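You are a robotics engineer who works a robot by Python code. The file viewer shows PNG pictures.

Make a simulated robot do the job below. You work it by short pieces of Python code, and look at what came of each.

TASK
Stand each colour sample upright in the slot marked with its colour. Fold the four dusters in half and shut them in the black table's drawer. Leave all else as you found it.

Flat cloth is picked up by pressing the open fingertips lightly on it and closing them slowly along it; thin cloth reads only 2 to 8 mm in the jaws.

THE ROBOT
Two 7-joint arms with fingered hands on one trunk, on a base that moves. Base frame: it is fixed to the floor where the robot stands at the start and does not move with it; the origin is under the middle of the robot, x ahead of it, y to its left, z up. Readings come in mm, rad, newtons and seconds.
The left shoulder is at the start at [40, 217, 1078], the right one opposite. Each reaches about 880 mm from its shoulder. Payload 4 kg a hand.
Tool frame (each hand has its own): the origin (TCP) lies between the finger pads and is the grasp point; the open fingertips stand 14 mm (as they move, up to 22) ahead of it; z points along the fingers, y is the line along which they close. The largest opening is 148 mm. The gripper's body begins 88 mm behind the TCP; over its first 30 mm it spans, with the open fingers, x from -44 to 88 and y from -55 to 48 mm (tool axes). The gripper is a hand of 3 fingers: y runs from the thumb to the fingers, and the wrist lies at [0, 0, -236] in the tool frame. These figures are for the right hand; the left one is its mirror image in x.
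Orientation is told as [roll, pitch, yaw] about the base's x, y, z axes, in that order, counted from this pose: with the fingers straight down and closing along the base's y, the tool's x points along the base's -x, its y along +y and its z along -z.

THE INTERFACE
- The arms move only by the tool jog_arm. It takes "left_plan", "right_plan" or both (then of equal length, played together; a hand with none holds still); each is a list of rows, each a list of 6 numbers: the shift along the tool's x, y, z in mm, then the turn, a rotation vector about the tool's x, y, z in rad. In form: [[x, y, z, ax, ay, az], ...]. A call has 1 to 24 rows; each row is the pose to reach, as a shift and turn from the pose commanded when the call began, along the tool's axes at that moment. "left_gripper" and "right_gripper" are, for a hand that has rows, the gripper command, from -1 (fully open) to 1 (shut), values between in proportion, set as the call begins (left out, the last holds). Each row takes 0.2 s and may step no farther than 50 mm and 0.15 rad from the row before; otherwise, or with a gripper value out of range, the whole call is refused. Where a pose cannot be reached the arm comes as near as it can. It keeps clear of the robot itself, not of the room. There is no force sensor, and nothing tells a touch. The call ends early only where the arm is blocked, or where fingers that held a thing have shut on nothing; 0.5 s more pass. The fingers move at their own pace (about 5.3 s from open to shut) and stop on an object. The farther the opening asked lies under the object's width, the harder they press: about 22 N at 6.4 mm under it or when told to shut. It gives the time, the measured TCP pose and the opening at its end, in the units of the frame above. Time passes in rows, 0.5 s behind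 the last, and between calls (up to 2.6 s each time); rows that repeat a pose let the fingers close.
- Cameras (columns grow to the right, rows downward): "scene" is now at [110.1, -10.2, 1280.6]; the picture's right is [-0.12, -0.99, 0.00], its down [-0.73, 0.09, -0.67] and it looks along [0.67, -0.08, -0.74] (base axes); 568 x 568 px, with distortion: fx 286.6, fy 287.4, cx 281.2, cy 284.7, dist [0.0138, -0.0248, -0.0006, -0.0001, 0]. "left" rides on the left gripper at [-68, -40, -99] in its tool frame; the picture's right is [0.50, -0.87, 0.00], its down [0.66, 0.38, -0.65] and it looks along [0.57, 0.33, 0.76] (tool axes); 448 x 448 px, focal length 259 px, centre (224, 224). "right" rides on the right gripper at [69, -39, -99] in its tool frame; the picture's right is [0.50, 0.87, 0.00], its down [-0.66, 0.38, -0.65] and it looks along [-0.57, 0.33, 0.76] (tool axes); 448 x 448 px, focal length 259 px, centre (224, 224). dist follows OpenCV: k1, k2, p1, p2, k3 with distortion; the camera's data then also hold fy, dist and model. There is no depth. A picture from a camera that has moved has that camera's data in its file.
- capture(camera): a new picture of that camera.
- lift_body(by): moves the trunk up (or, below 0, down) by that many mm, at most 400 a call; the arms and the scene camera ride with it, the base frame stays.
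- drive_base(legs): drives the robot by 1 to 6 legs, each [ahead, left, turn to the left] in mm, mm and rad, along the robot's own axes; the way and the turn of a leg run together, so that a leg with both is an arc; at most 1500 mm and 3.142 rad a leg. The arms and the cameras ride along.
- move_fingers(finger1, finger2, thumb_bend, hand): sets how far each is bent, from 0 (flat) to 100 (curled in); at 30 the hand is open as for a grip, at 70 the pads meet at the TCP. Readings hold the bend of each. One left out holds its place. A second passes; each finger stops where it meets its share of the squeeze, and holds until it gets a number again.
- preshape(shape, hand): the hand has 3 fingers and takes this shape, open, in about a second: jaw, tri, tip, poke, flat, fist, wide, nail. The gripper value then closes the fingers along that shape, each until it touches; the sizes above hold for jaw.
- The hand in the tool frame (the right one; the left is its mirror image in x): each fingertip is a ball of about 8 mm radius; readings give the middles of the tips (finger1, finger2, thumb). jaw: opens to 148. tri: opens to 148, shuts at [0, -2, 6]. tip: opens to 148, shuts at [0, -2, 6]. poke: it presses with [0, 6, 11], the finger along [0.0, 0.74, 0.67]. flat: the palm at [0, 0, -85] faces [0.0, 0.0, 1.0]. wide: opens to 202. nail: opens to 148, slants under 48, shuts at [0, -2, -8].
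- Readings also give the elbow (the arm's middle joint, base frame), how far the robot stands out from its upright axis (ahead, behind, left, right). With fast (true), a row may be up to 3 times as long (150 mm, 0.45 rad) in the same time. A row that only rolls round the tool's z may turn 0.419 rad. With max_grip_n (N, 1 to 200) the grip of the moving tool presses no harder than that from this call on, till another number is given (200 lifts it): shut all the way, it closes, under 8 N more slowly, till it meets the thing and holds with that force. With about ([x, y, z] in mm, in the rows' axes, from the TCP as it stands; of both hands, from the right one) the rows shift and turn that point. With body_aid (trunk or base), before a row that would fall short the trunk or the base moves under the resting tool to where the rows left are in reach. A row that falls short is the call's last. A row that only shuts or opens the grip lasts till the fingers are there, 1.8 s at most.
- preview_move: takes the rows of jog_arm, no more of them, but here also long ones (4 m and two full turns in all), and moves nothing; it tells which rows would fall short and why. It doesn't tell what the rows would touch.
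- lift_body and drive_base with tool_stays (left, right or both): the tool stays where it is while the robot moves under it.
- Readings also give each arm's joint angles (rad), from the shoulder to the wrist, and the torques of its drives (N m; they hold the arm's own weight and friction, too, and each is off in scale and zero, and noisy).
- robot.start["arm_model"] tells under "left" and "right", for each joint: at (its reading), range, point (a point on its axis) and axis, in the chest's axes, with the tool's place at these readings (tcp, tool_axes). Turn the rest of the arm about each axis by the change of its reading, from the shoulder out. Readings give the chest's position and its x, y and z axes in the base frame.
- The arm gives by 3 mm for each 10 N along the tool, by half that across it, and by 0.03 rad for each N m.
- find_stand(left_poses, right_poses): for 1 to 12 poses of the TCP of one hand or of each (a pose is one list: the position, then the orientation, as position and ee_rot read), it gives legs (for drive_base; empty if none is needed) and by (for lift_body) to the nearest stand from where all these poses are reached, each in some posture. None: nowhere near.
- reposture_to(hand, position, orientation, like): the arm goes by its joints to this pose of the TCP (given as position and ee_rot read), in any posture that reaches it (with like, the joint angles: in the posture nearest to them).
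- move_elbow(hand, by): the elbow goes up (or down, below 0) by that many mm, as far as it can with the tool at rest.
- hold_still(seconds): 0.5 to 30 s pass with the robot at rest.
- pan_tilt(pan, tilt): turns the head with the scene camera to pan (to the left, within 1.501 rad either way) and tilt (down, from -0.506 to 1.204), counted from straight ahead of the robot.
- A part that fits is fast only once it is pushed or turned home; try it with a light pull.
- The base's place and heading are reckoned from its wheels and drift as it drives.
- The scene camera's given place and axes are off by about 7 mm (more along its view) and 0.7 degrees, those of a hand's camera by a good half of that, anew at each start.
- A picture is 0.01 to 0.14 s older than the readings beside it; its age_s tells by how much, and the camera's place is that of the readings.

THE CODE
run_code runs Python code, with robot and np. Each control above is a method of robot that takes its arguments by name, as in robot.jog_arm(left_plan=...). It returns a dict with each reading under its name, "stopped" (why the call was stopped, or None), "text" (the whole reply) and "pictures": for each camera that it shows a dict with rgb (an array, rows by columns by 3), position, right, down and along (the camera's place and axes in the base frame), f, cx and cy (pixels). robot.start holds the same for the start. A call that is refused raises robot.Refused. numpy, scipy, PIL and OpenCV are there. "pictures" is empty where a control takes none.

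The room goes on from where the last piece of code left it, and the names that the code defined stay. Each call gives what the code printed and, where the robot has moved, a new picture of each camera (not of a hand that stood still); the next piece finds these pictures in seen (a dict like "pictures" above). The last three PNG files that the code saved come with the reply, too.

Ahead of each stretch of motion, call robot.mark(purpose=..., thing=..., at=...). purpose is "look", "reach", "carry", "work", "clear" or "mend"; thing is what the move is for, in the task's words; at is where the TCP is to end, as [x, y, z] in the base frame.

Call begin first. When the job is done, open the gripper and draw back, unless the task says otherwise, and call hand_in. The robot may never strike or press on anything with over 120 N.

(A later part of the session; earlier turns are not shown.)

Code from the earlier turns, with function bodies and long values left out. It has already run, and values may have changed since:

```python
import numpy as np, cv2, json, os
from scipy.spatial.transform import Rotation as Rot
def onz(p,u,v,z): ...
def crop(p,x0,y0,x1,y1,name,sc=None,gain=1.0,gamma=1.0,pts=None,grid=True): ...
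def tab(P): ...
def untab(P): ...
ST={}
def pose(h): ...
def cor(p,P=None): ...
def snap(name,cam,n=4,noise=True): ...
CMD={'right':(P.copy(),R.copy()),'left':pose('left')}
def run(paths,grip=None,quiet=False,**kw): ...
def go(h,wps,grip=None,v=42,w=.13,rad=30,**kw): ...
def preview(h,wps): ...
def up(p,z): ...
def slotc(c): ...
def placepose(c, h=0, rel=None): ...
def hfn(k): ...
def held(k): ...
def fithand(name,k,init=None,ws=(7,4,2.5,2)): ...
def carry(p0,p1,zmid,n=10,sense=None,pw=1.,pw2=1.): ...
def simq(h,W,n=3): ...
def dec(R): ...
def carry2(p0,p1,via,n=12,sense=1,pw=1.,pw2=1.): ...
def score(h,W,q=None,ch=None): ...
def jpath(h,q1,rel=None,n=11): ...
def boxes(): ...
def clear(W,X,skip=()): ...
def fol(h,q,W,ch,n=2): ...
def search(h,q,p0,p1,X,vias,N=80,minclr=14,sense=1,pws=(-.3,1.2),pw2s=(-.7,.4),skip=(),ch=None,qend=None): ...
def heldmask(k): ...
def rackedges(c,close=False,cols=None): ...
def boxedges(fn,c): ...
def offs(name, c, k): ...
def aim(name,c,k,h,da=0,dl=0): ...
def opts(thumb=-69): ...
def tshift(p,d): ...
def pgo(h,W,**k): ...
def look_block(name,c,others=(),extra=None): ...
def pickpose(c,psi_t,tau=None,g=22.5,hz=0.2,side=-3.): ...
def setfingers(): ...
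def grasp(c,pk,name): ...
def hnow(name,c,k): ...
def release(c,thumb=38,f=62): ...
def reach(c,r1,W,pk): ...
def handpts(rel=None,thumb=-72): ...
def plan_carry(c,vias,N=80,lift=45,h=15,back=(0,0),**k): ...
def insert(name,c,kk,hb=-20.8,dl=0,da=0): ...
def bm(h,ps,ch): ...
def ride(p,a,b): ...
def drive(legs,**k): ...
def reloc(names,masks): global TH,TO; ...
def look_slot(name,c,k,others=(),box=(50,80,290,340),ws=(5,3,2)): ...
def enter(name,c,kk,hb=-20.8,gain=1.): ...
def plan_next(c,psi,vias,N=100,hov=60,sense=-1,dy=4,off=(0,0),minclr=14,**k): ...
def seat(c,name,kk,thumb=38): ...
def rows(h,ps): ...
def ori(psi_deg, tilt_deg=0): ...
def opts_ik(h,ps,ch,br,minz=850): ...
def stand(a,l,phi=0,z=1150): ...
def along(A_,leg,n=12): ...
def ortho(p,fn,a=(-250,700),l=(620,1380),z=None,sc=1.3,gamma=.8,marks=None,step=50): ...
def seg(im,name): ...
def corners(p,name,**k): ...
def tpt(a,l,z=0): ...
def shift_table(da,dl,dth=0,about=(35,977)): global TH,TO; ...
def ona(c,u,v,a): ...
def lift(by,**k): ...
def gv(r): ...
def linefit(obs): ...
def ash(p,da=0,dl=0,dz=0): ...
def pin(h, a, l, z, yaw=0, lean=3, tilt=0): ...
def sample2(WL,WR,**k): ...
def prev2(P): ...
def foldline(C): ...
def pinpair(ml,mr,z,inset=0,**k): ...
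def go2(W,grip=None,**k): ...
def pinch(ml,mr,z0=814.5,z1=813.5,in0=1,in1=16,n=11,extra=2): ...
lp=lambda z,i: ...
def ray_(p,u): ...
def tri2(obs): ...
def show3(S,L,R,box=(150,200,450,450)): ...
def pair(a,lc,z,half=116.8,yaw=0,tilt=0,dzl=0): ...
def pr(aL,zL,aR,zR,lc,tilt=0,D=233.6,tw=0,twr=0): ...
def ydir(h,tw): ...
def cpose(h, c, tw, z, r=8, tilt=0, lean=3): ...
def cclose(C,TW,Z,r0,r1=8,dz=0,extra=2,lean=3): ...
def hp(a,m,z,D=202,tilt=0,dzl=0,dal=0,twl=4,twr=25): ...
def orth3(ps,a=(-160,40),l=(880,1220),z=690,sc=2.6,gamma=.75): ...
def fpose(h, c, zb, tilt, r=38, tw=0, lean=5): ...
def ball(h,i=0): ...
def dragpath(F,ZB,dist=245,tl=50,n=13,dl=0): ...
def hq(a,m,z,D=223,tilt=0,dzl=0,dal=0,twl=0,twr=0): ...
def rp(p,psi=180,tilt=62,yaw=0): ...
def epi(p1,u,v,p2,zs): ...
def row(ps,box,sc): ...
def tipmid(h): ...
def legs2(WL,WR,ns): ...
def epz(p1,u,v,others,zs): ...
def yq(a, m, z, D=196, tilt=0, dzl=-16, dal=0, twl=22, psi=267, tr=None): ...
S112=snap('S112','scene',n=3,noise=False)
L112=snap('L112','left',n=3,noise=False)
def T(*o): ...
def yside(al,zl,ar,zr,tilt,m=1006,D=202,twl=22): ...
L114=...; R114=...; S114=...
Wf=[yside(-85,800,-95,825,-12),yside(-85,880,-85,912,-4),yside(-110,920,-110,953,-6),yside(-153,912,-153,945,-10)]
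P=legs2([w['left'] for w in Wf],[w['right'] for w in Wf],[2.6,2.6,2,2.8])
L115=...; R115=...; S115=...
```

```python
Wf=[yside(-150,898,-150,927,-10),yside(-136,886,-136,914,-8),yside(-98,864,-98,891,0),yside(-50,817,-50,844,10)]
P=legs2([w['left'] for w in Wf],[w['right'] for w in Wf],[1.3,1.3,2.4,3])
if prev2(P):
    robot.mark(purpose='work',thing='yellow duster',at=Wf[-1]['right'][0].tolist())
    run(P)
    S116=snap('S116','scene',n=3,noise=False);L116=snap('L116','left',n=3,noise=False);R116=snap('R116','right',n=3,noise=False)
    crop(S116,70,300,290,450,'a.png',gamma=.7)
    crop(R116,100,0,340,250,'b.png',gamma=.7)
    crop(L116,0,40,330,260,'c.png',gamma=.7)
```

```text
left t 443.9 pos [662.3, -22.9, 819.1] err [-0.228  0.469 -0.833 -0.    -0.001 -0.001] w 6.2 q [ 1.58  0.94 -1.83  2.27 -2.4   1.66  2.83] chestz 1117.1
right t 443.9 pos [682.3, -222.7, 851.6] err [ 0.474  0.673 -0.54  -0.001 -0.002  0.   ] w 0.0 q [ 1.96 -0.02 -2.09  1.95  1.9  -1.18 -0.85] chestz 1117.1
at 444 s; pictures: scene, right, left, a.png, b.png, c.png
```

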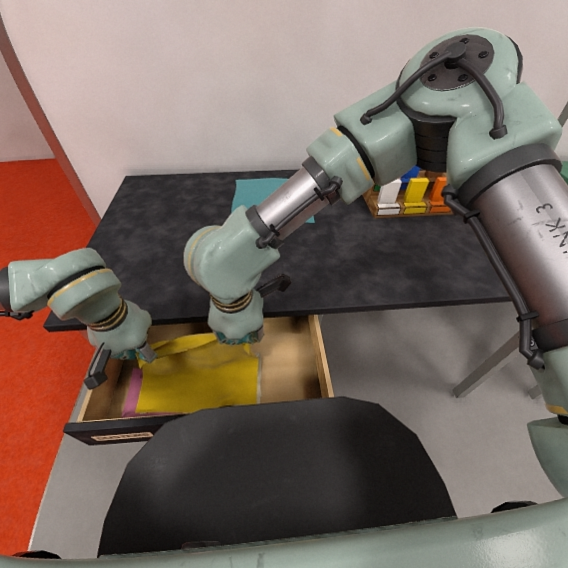

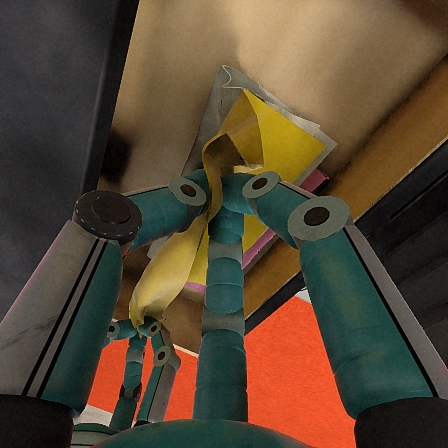

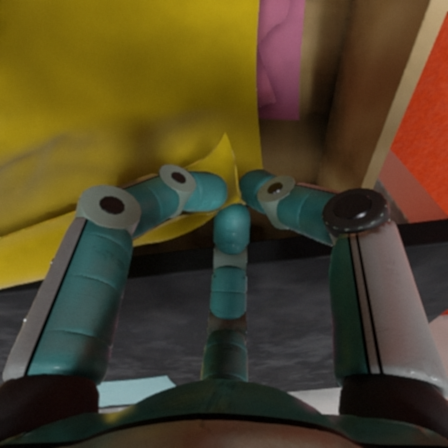

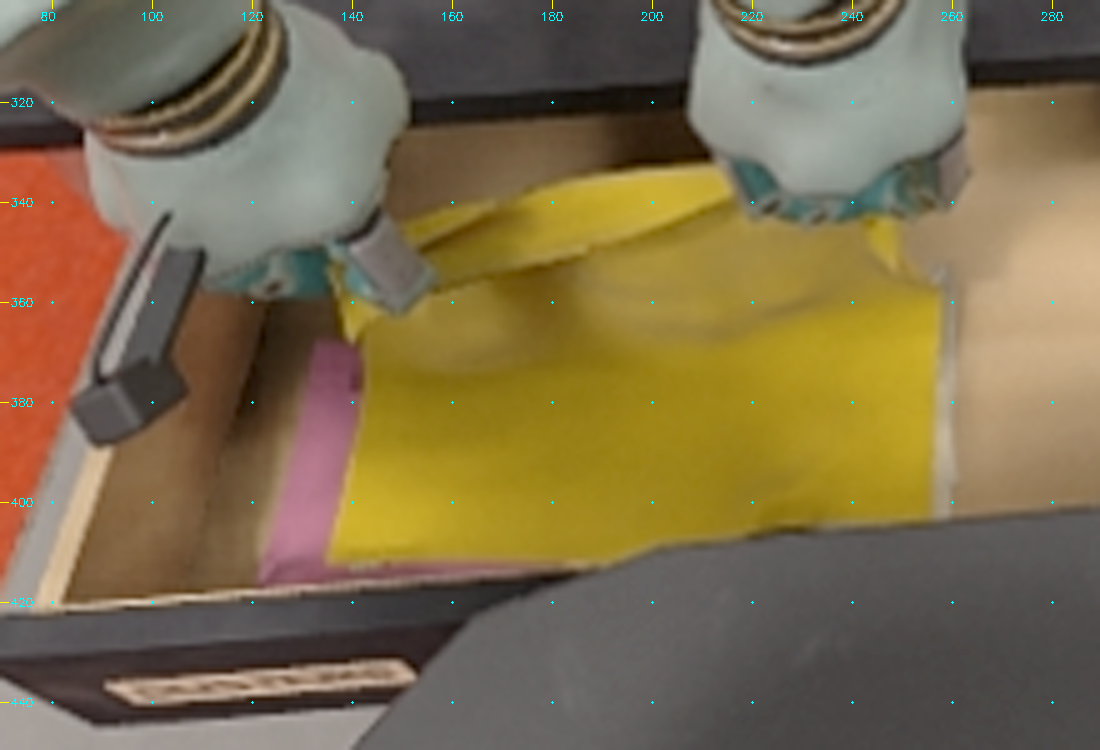

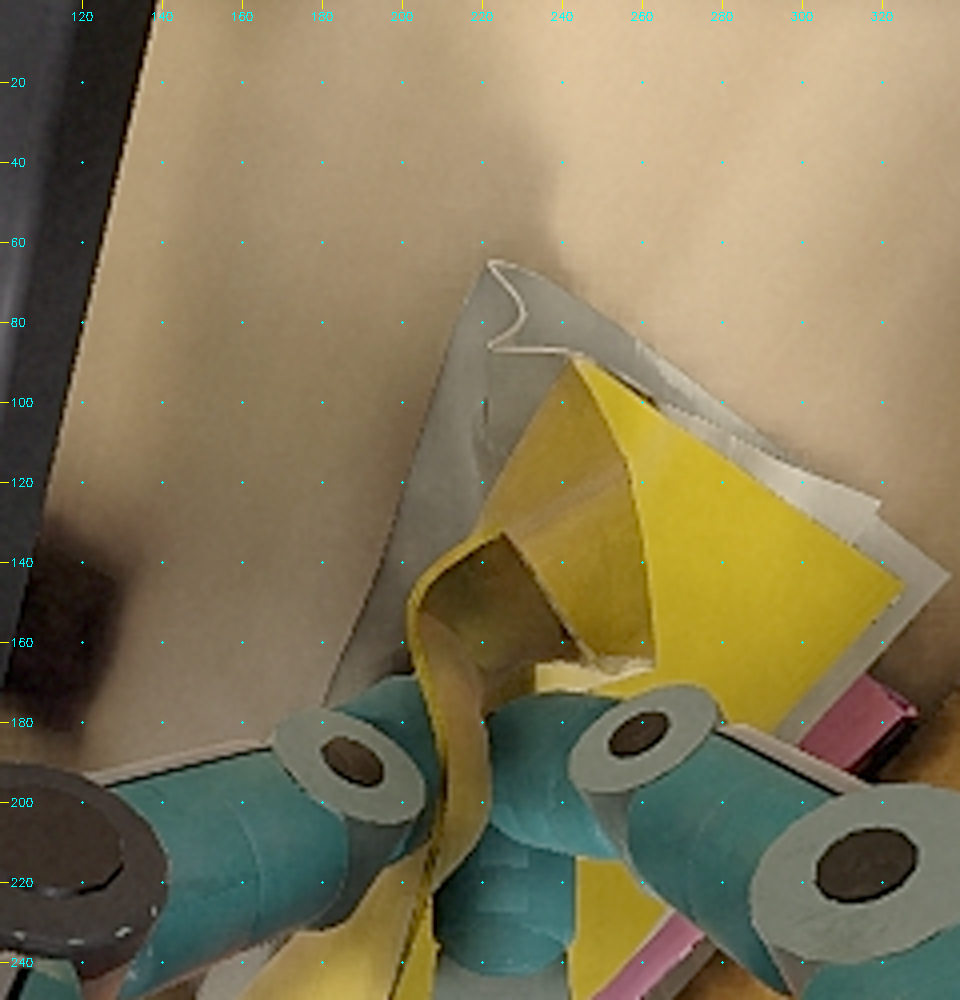

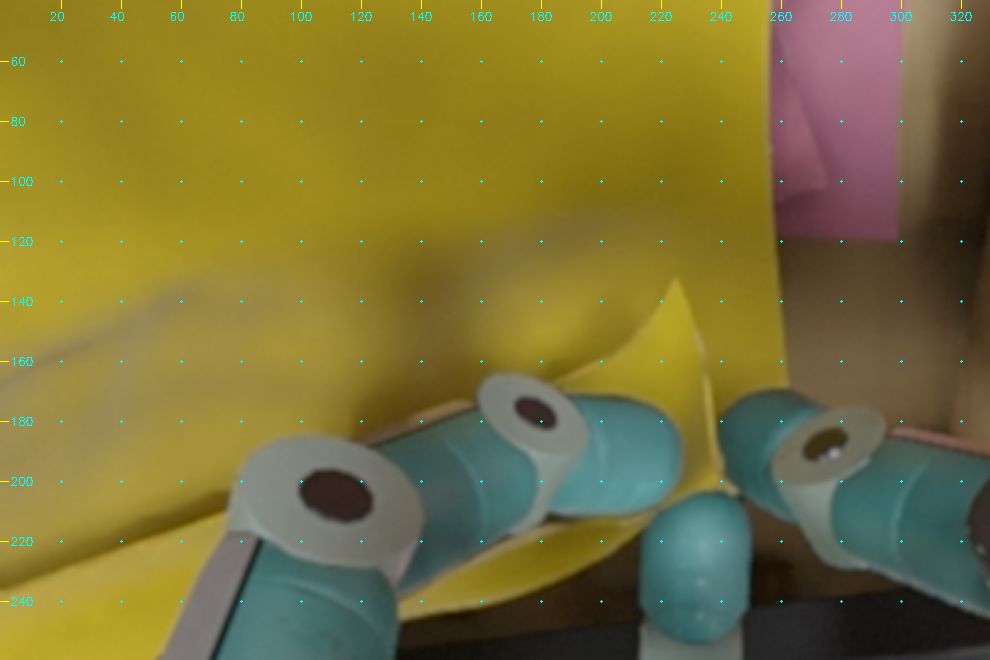

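```python
for nm,p,u,v,z in (('R corner',R116,324,145,697),('R kink',R116,243,88,703),('S left corner',S116,135,411.5,704),('S mid',S116,190,412,700),('S cream',S112,138,411,699)):
    print(nm,np.round(tab(onz(cor(p),u,v,z))))
```

```text
R corner [-126.  891.  697.]
R kink [-35. 885. 703.]
S left corner [-126. 1141.  704.]
S mid [-136. 1028.  700.]
S cream [-125. 1137.  699.]
at 444 s; pictures: none, as the robot has not moved
```

```python
Wf=[yside(-26,792,-26,821,17),yside(-15,776,-15,807,19),yside(-44,777,-54,805,3),yside(-76,760,-94,780,-13),yside(-95,740,-119,748,-26)]
P=legs2([w['left'] for w in Wf],[w['right'] for w in Wf],[1.8,1.5,2.7,2.7,2.6])
for h in P:
    W=[CMD[h]]+P[h];print(h,len(W),max(np.linalg.norm(W[i+1][0]-W[i][0]) for i in range(len(W)-1)),max(Rot.from_matrix(W[i][1].T@W[i+1][1]).magnitude() for i in range(len(W)-1)))
if prev2(P):
    robot.mark(purpose='work',thing='yellow duster',at=Wf[-1]['right'][0].tolist())
    run(P)
    S117=snap('S117','scene',n=3,noise=False);L117=snap('L117','left',n=3,noise=False);R117=snap('R117','right',n=3,noise=False)
    show3(S117,L117,R117,box=(70,290,300,450))
    crop(R117,0,0,280,260,'c.png',gamma=.7)
```

```text
left 13 19.171002028406647 0.130310274257596
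right 13 18.522345328969198 0.13031027425759592
left t 446.9 pos [617.6, -27.9, 741.2] err [-1.095 -0.054 -0.751 -0.002 -0.004 -0.002] w 6.2 q [ 1.44  0.76 -1.92  1.77 -1.92  1.75  2.38] chestz 1116.3
right t 446.9 pos [618.6, -230.0, 754.5] err [ 0.125  0.294  0.215  0.001  0.    -0.001] w 0.0 q [ 1.57  0.01 -2.07  1.57  2.45 -1.33 -1.39] chestz 1116.3
at 447 s; pictures: scene, right, left, a.png, b.png, c.png
```

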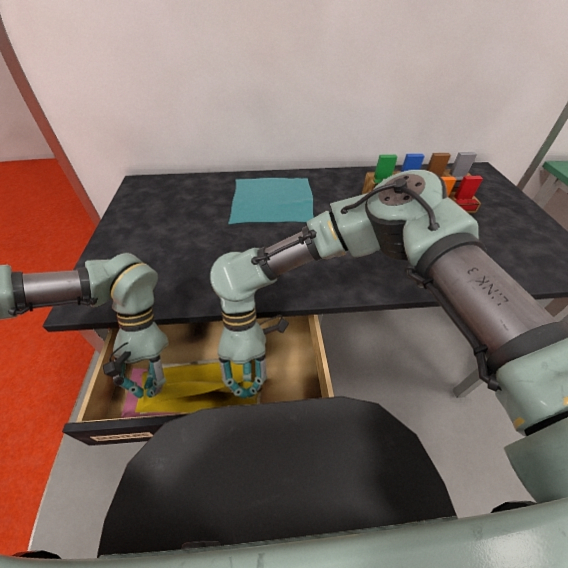

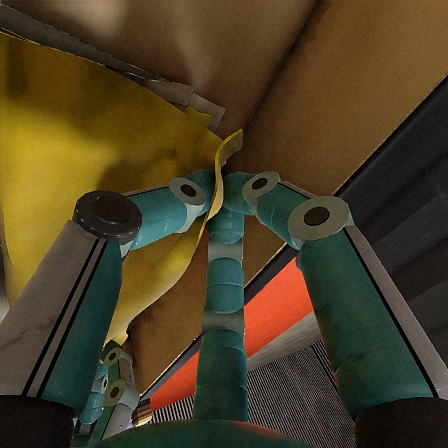

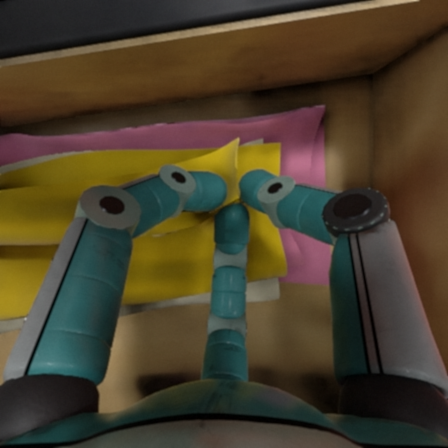

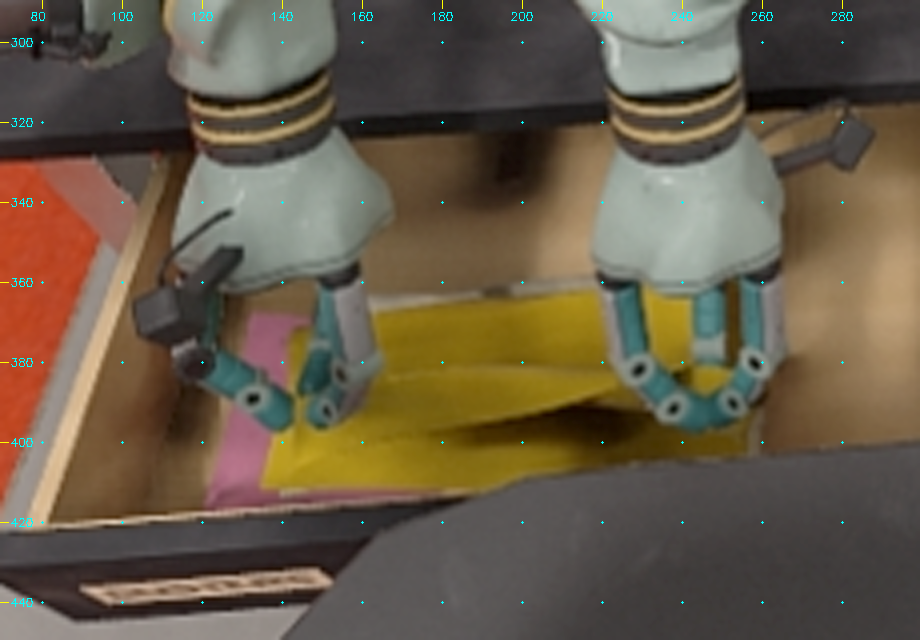

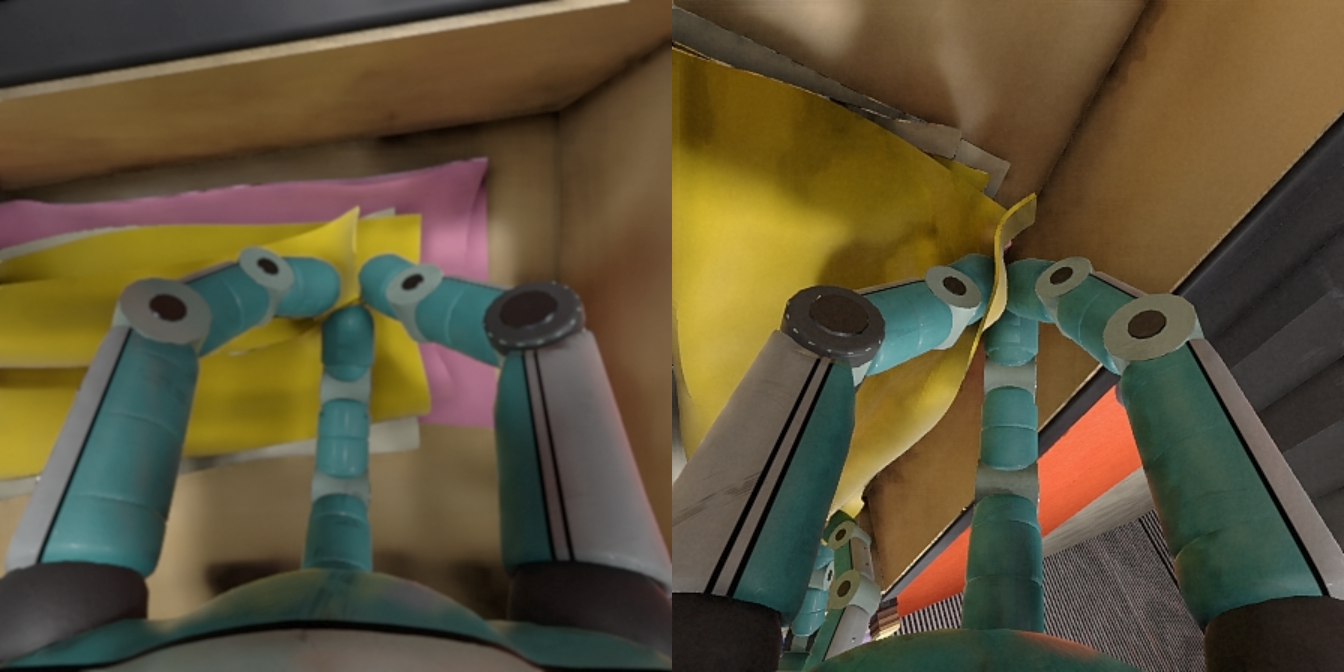

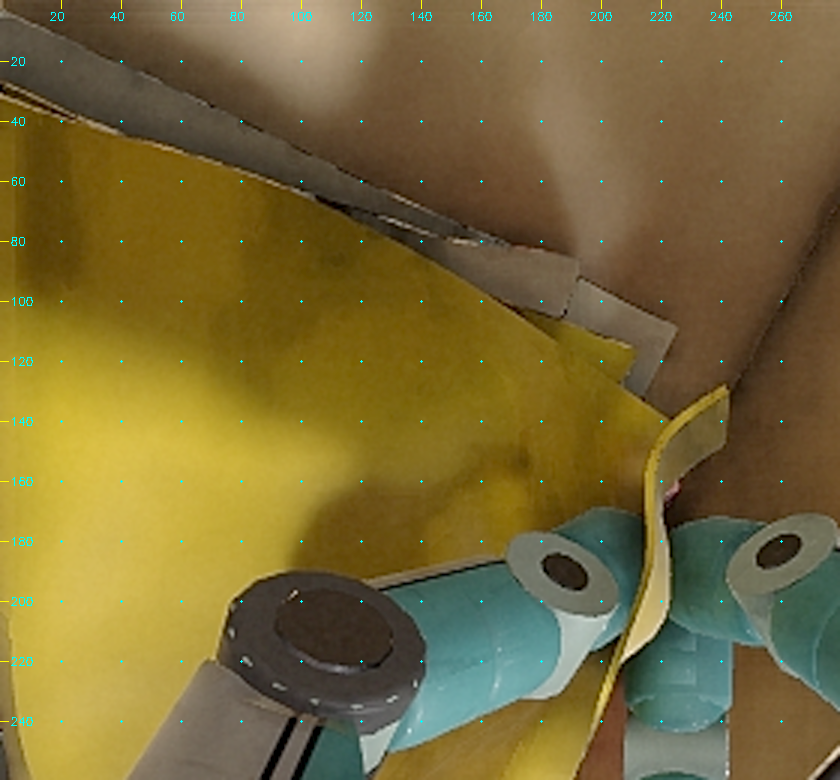

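```python
Wf=[yside(-62,792,-72,820,-4),yside(-22,802,-22,834,16),yside(-11,786,-11,818,22),yside(-11,768,-11,799,23)]
P=legs2([w['left'] for w in Wf],[w['right'] for w in Wf],[3.3,3,1.5,1.7])
for h in P:
    W=[CMD[h]]+P[h];print(h,len(W),max(np.linalg.norm(W[i+1][0]-W[i][0]) for i in range(len(W)-1)),max(Rot.from_matrix(W[i][1].T@W[i+1][1]).magnitude() for i in range(len(W)-1)))
if prev2(P):
    robot.mark(purpose='mend',thing='yellow duster',at=Wf[-1]['right'][0].tolist())
    run(P)
    S118=snap('S118','scene',n=3,noise=False);L118=snap('L118','left',n=3,noise=False);R118=snap('R118','right',n=3,noise=False)
    show3(S118,L118,R118,box=(70,290,300,450))
    crop(R118,140,20,400,280,'c.png',gamma=.7)
```

```text
left 11 22.853963266226824 0.12972637643734675
right 11 31.626376468817796 0.12972637643734675
left t 449.4 pos [700.1, -18.8, 770.6] err [-0.577  0.383 -1.208  0.001 -0.001 -0.001] w 6.2 q [ 1.4   0.94 -1.84  2.25 -2.78  1.57  2.97] chestz 1116.2
right t 449.4 pos [719.7, -218.2, 805.6] err [ 0.671  0.496 -0.095  0.     0.002  0.   ] w 0.0 q [ 1.9  -0.12 -2.25  1.96  1.52 -1.17 -0.56] chestz 1116.2
at 449 s; pictures: scene, right, left, a.png, b.png, c.png
```

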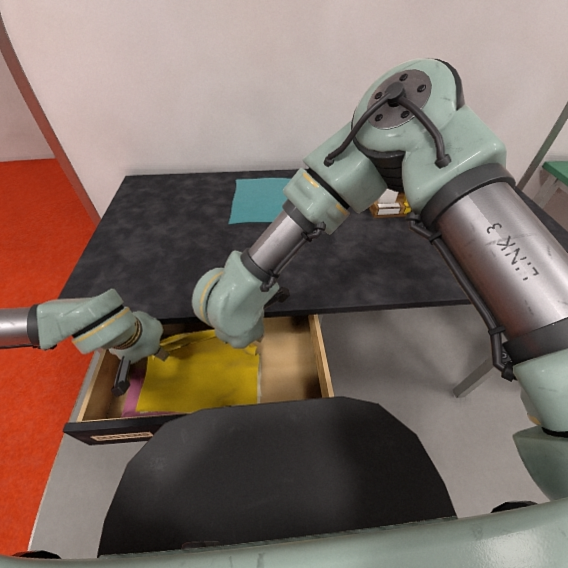

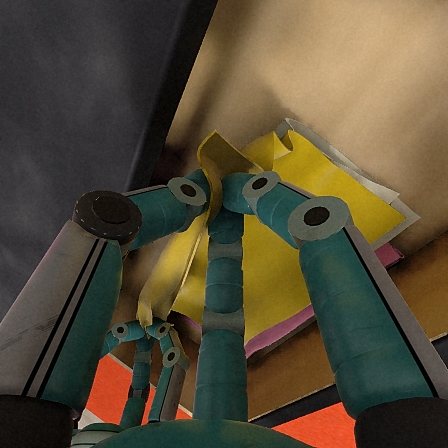

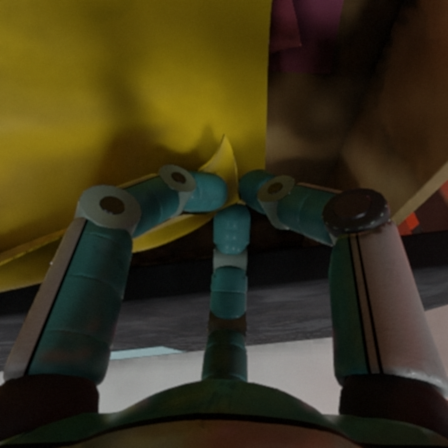

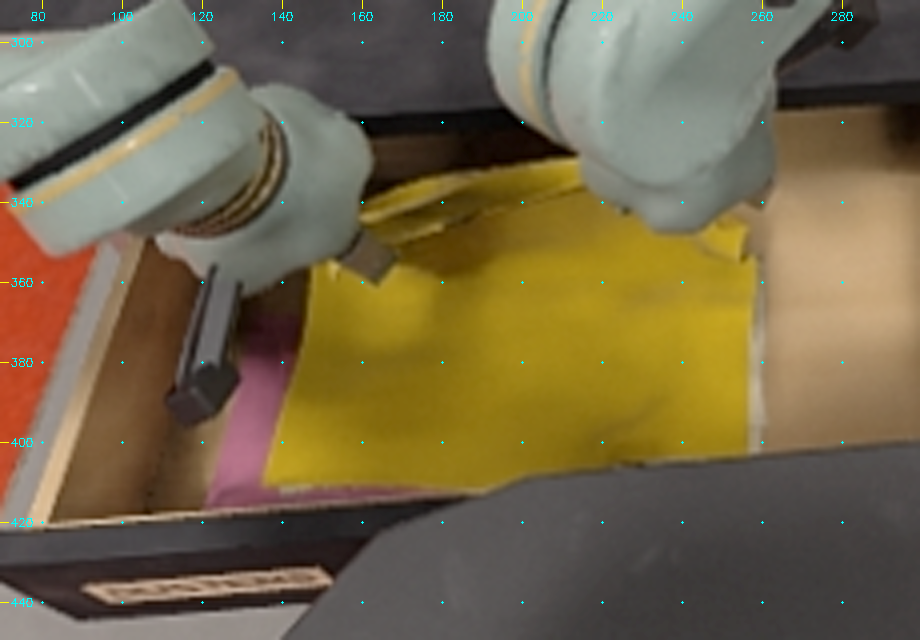

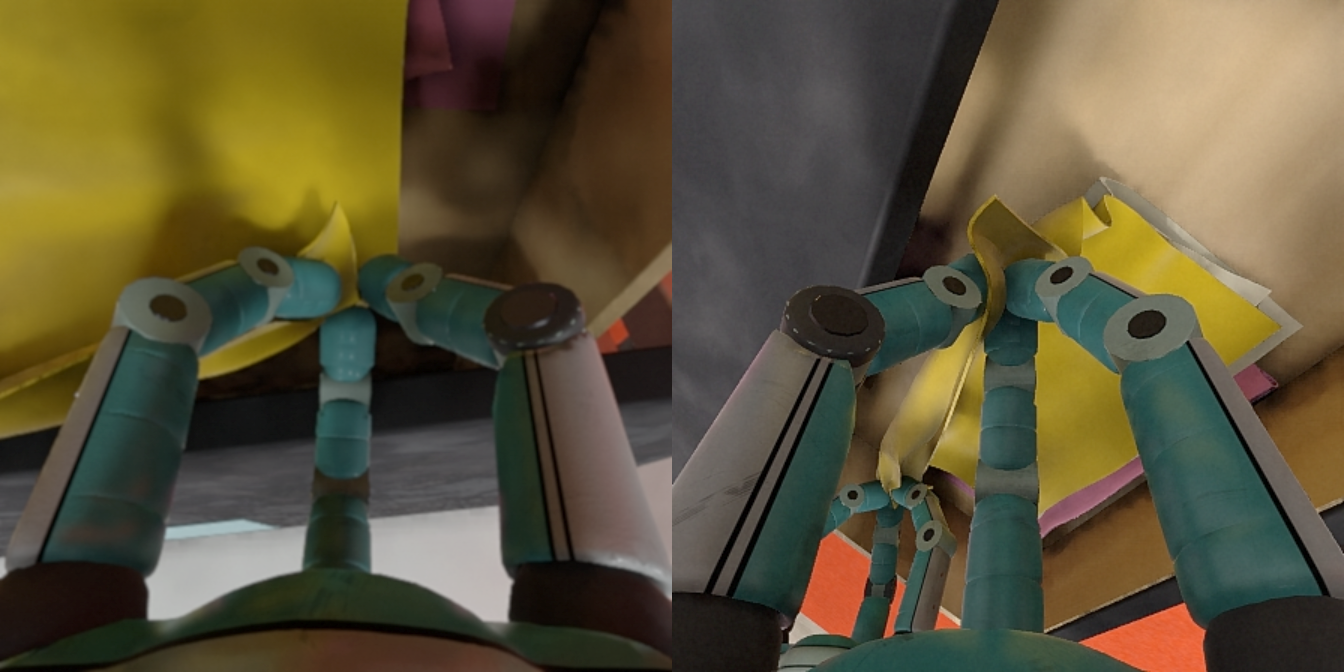

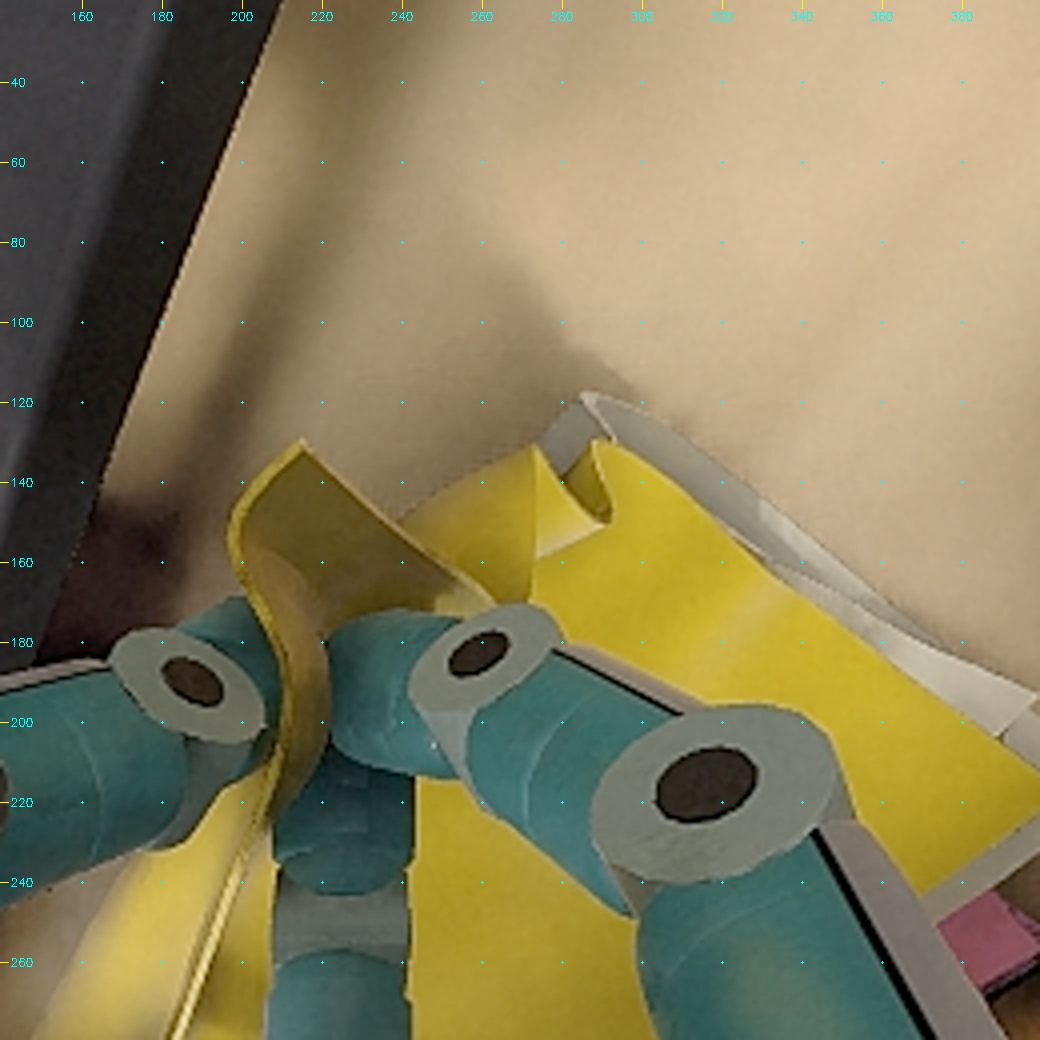

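```python
crop(S118,200,320,280,400,'a.png',gamma=.7)
crop(L118,180,0,340,260,'b.png',gamma=.55)
for u,v in ((289,129),(291,150),(273,131),(273,158),(254,168),(215,130)):
    print(u,v);epz(R118,u,v,[S118],[690,700,710,720,740,760,790])
for u,v in ((266,100),(266,168)):
    print(np.round(tab(onz(cor(L118),u,v,700))),np.round(tab(onz(cor(L118),u,v,688))))
```

```text
289 129
690 [-17. 886. 690.] [array([257., 357.])]
700 [-18. 883. 700.] [array([257., 355.])]
710 [-18. 881. 710.] [array([258., 353.])]
720 [-18. 879. 720.] [array([259., 351.])]
740 [-19. 875. 740.] [array([260., 346.])]
760 [-19. 871. 760.] [array([261., 342.])]
790 [-20. 865. 790.] [array([264., 335.])]
291 150
690 [-28. 898. 690.] [array([252., 361.])]
700 [-28. 895. 700.] [array([253., 359.])]
710 [-28. 893. 710.] [array([254., 357.])]
720 [-27. 890. 720.] [array([254., 355.])]
740 [-27. 885. 740.] [array([256., 350.])]
760 [-27. 879. 760.] [array([258., 345.])]
790 [-26. 872. 790.] [array([261., 338.])]
273 131
690 [ -8. 894. 690.] [array([253., 353.])]
700 [ -8. 891. 700.] [array([254., 351.])]
710 [ -9. 889. 710.] [array([255., 350.])]
720 [-10. 886. 720.] [array([256., 348.])]
740 [-11. 881. 740.] [array([257., 344.])]
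760 [-13. 877. 760.] [array([259., 340.])]
790 [-15. 869. 790.] [array([261., 333.])]
273 158
690 [-20. 911. 690.] [array([246., 358.])]
700 [-20. 908. 700.] [array([247., 356.])]
710 [-20. 905. 710.] [array([248., 354.])]
720 [-20. 902. 720.] [array([249., 352.])]
740 [-21. 895. 740.] [array([251., 348.])]
760 [-21. 889. 760.] [array([254., 343.])]
790 [-22. 879. 790.] [array([257., 336.])]
254 168
690 [-11. 928. 690.] [array([239., 356.])]
700 [-12. 924. 700.] [array([240., 354.])]
710 [-12. 920. 710.] [array([242., 352.])]
720 [-13. 916. 720.] [array([243., 350.])]
740 [-14. 908. 740.] [array([246., 346.])]
760 [-15. 900. 760.] [array([248., 341.])]
790 [-17. 888. 790.] [array([253., 334.])]
215 130
690 [ 35. 920. 690.] [array([243., 339.])]
700 [ 33. 916. 700.] [array([244., 338.])]
710 [ 30. 913. 710.] [array([245., 336.])]
720 [ 27. 909. 720.] [array([246., 335.])]
740 [ 22. 902. 740.] [array([248., 332.])]
760 [ 16. 894. 760.] [array([251., 329.])]
790 [  8. 883. 790.] [array([255., 325.])]
[ -15. 1140.  700.] [  -5. 1143.  688.]
[  48. 1143.  700.] [  63. 1145.  688.]
at 449 s; pictures: a.png, b.png
```

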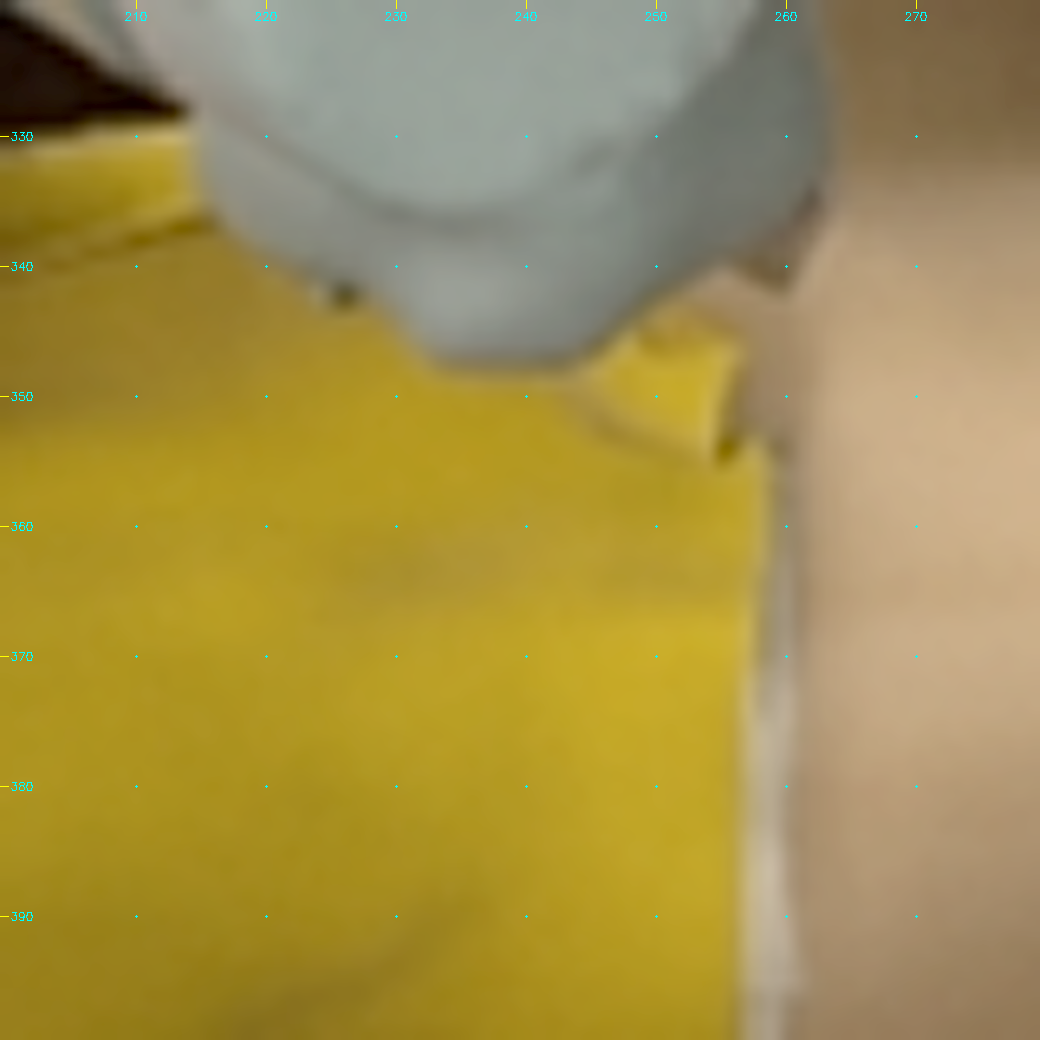

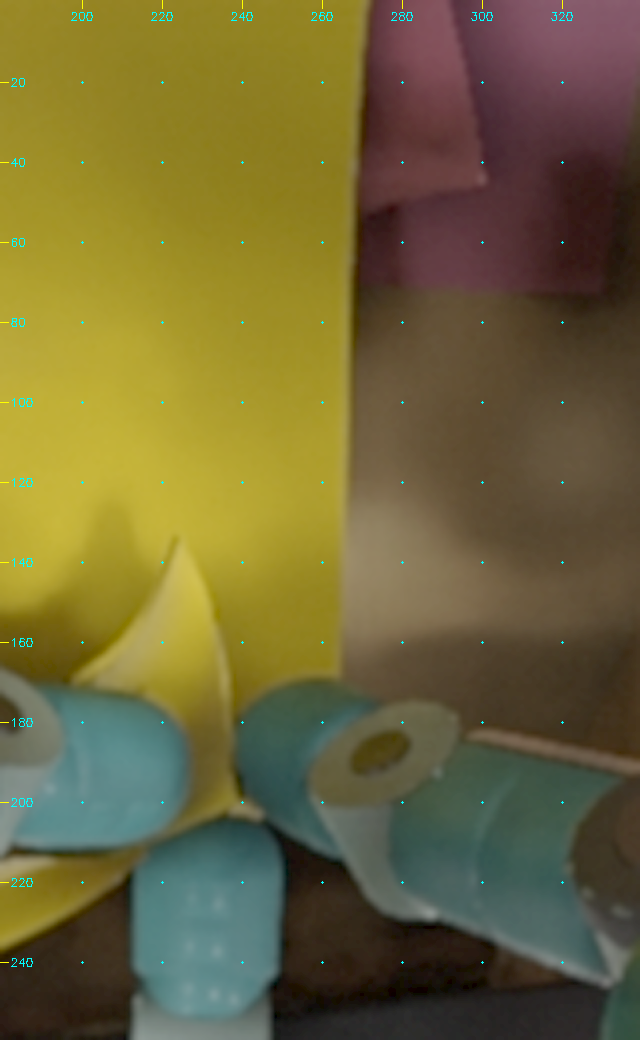

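```python
Wf=[yside(-35,765,-48,797,6),yside(-58,749,-85,772,-11),yside(-74,730,-108,743,-23),yside(-79,719,-114,724,-25)]
P=legs2([w['left'] for w in Wf],[w['right'] for w in Wf],[2.6,2.6,2.1,1.3])
for h in P:
    W=[CMD[h]]+P[h];print(h,len(W),max(np.linalg.norm(W[i+1][0]-W[i][0]) for i in range(len(W)-1)),max(Rot.from_matrix(W[i][1].T@W[i+1][1]).magnitude() for i in range(len(W)-1)))
if prev2(P):
    robot.mark(purpose='work',thing='yellow duster',at=Wf[-1]['right'][0].tolist())
    run(P)
    S119=snap('S119','scene',n=3,noise=False);L119=snap('L119','left',n=3,noise=False);R119=snap('R119','right',n=3,noise=False)
    show3(S119,L119,R119,box=(100,310,290,440))
    crop(R119,0,0,280,280,'c.png',gamma=.7)
```

```text
left 10 13.252490036894365 0.12819119758201988
right 10 19.436506893442935 0.12819119758201983
left t 451.7 pos [633.5, -27.3, 719.9] err [-1.255  0.442 -0.43   0.    -0.003 -0.003] w 6.2 q [ 1.37  0.72 -1.88  1.68 -1.96  1.74  2.34] chestz 1121.4
right t 451.7 pos [623.1, -228.6, 730.2] err [ 0.031  0.381  0.637 -0.     0.001  0.   ] w 0.0 q [ 1.53 -0.01 -2.11  1.51  2.4  -1.29 -1.43] chestz 1121.4
at 452 s; pictures: scene, right, left, a.png, b.png, c.png
```

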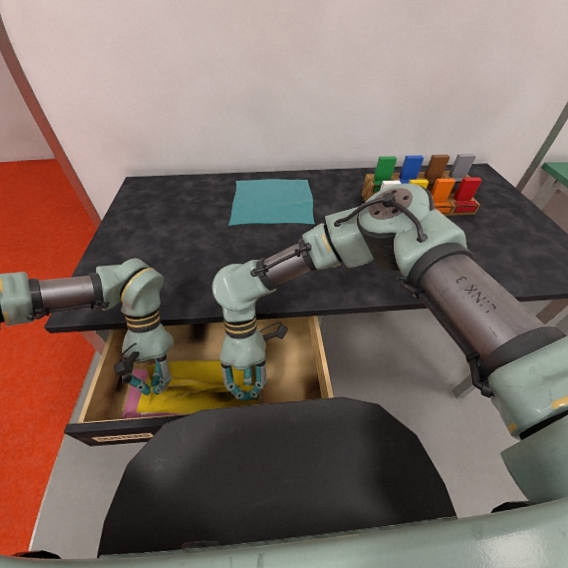

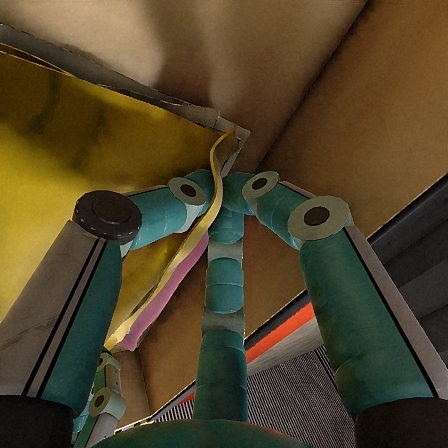

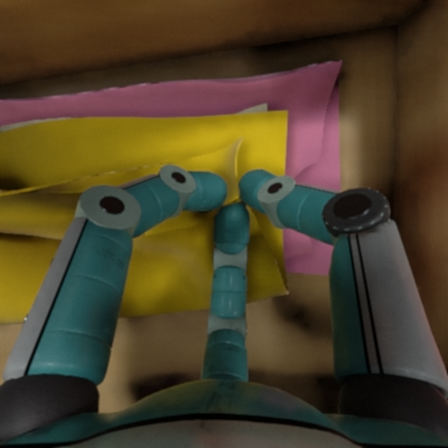

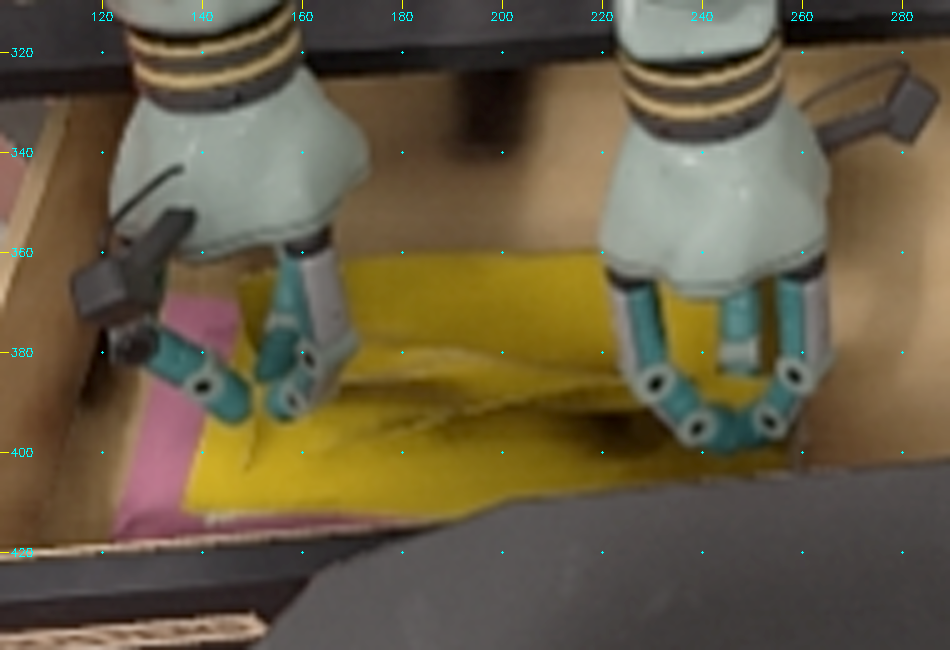

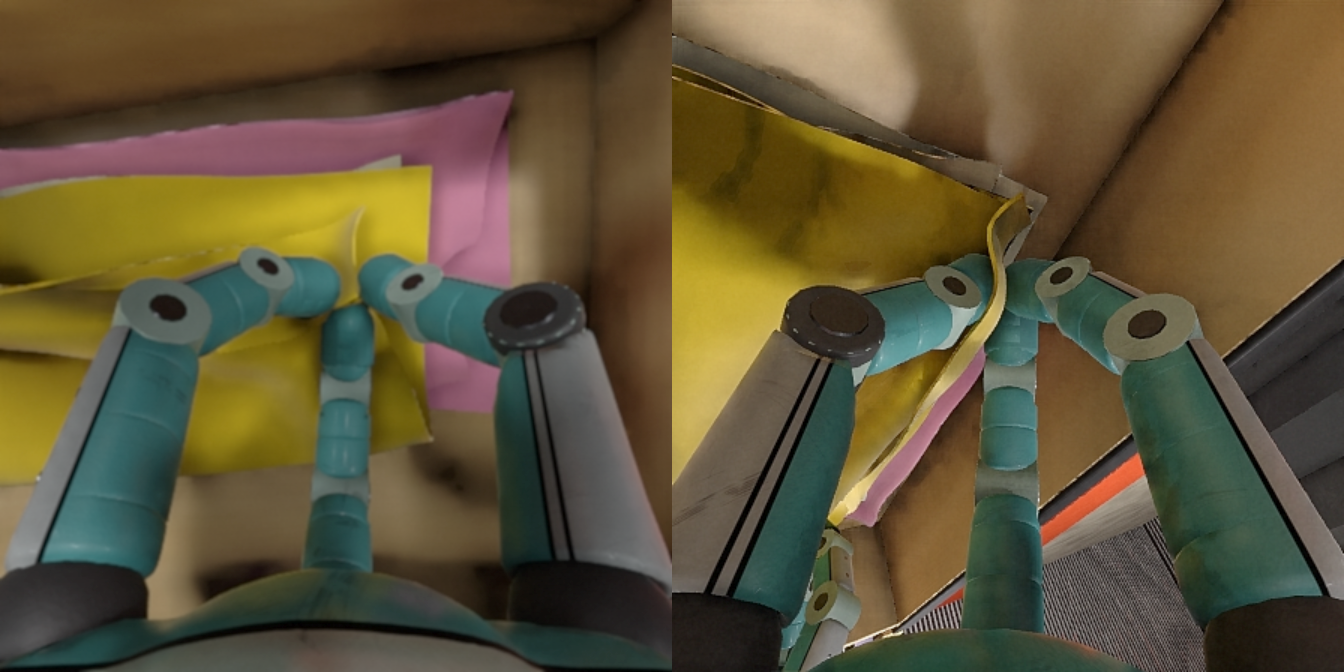

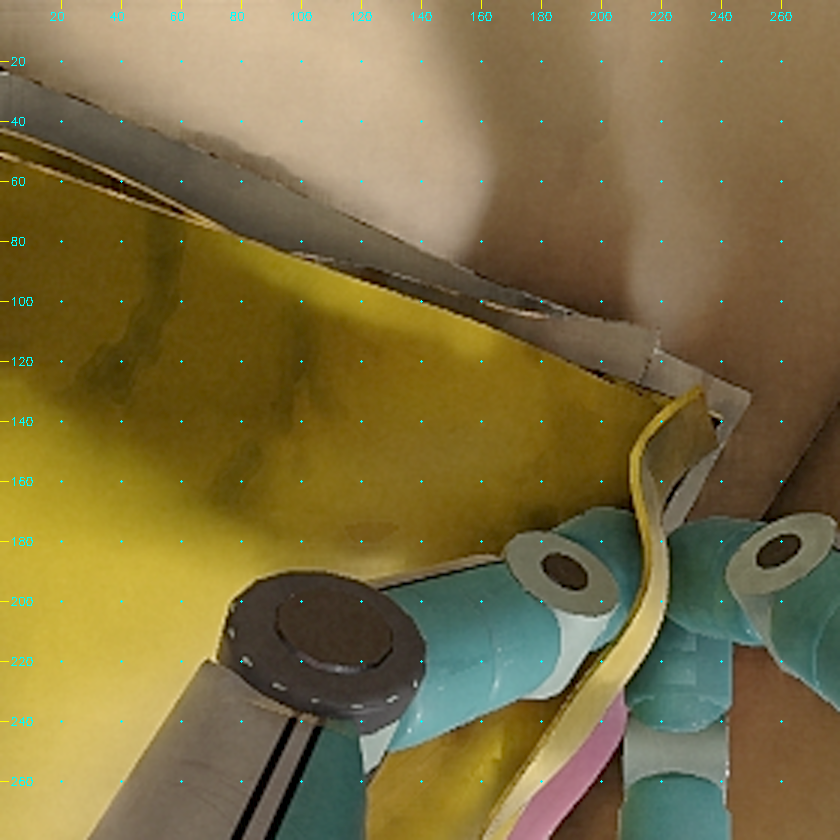

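```python
def yfin(al,zl,ar,zr,tl,tr,D=202,m=1006): return yq((al+ar)/2,m,zr,D=D,tilt=tl,tr=tr,dzl=zl-zr,dal=al-ar,twl=22)
robot.mark(purpose='work',thing='yellow duster',at=yfin(-92,720,-119,737,-25,-8)['right'][0].tolist())
go2([yfin(-92,720,-119,737,-25,-8,D=204,m=1007)],v=10,w=.11)
robot.mark(purpose='clear',thing='yellow duster',at=untab([-110,900,800]).tolist())
W=[yfin(-92-4*t,720+8*t,-119+2*t,737+1*t,-25+4*t,-8,D=204+6*t,m=1007+2*t) for t in (.1,.3,.55,.8,1)]
W+=[yfin(-96,728+d,-117+d*.1,738+d,-21+d*.15,-8,D=210,m=1009) for d in (8,24,46,66)]
run({h:[w[h] for w in W] for h in ('left','right')},grip={'left':gv(24),'right':gv(22)})
S120=snap('S120','scene',n=3,noise=False);L120=snap('L120','left',n=3,noise=False);R120=snap('R120','right',n=3,noise=False)
show3(S120,L120,R120,box=(100,310,290,440))
for h in ('left','right'): print(h,tab(pose(h)[0]),ST[h+'_fingertips'],ST[h+'_bend'],ST[h+'_shape'])
```

```text
left t 453.0 pos [621.1, -26.3, 721.3] err [-0.684  0.482 -1.135  0.001  0.001 -0.003] w 6.2 q [ 1.37  0.75 -1.88  1.73 -1.98  1.74  2.37] chestz 1121.3
right t 453.0 pos [615.9, -229.5, 744.6] err [-0.198  0.858 -0.256 -0.004 -0.003 -0.001] w 0.0 q [ 1.69 -0.05 -2.19  1.83  1.97 -1.05 -1.05] chestz 1121.3
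left t 455.3 pos [615.8, -20.7, 795.8] err [-0.785  0.126 -1.082 -0.004  0.001 -0.002] w 32.9 q [ 1.51  0.91 -1.82  2.09 -2.12  1.75  2.59] chestz 1122.7
right t 455.3 pos [624.5, -231.4, 811.3] err [ 0.819  1.043  0.081 -0.004 -0.003 -0.001] w 28.3 q [ 1.82 -0.01 -2.12  1.88  2.14 -1.11 -1.09] chestz 1122.7
left [ -94.409 1113.87   795.8  ] [[-20.8, 12.3, 6.2], [21.2, 12.1, 5.9], [0.0, -23.8, 6.7]] [61.0, 61.0, 61.0] jaw
right [-110.469  903.603  811.3  ] [[19.1, 10.9, 6.6], [-19.0, 10.7, 5.4], [0.1, -22.2, 5.8]] [62.0, 62.0, 62.0] jaw
at 455 s; pictures: scene, right, left, a.png, b.png
```

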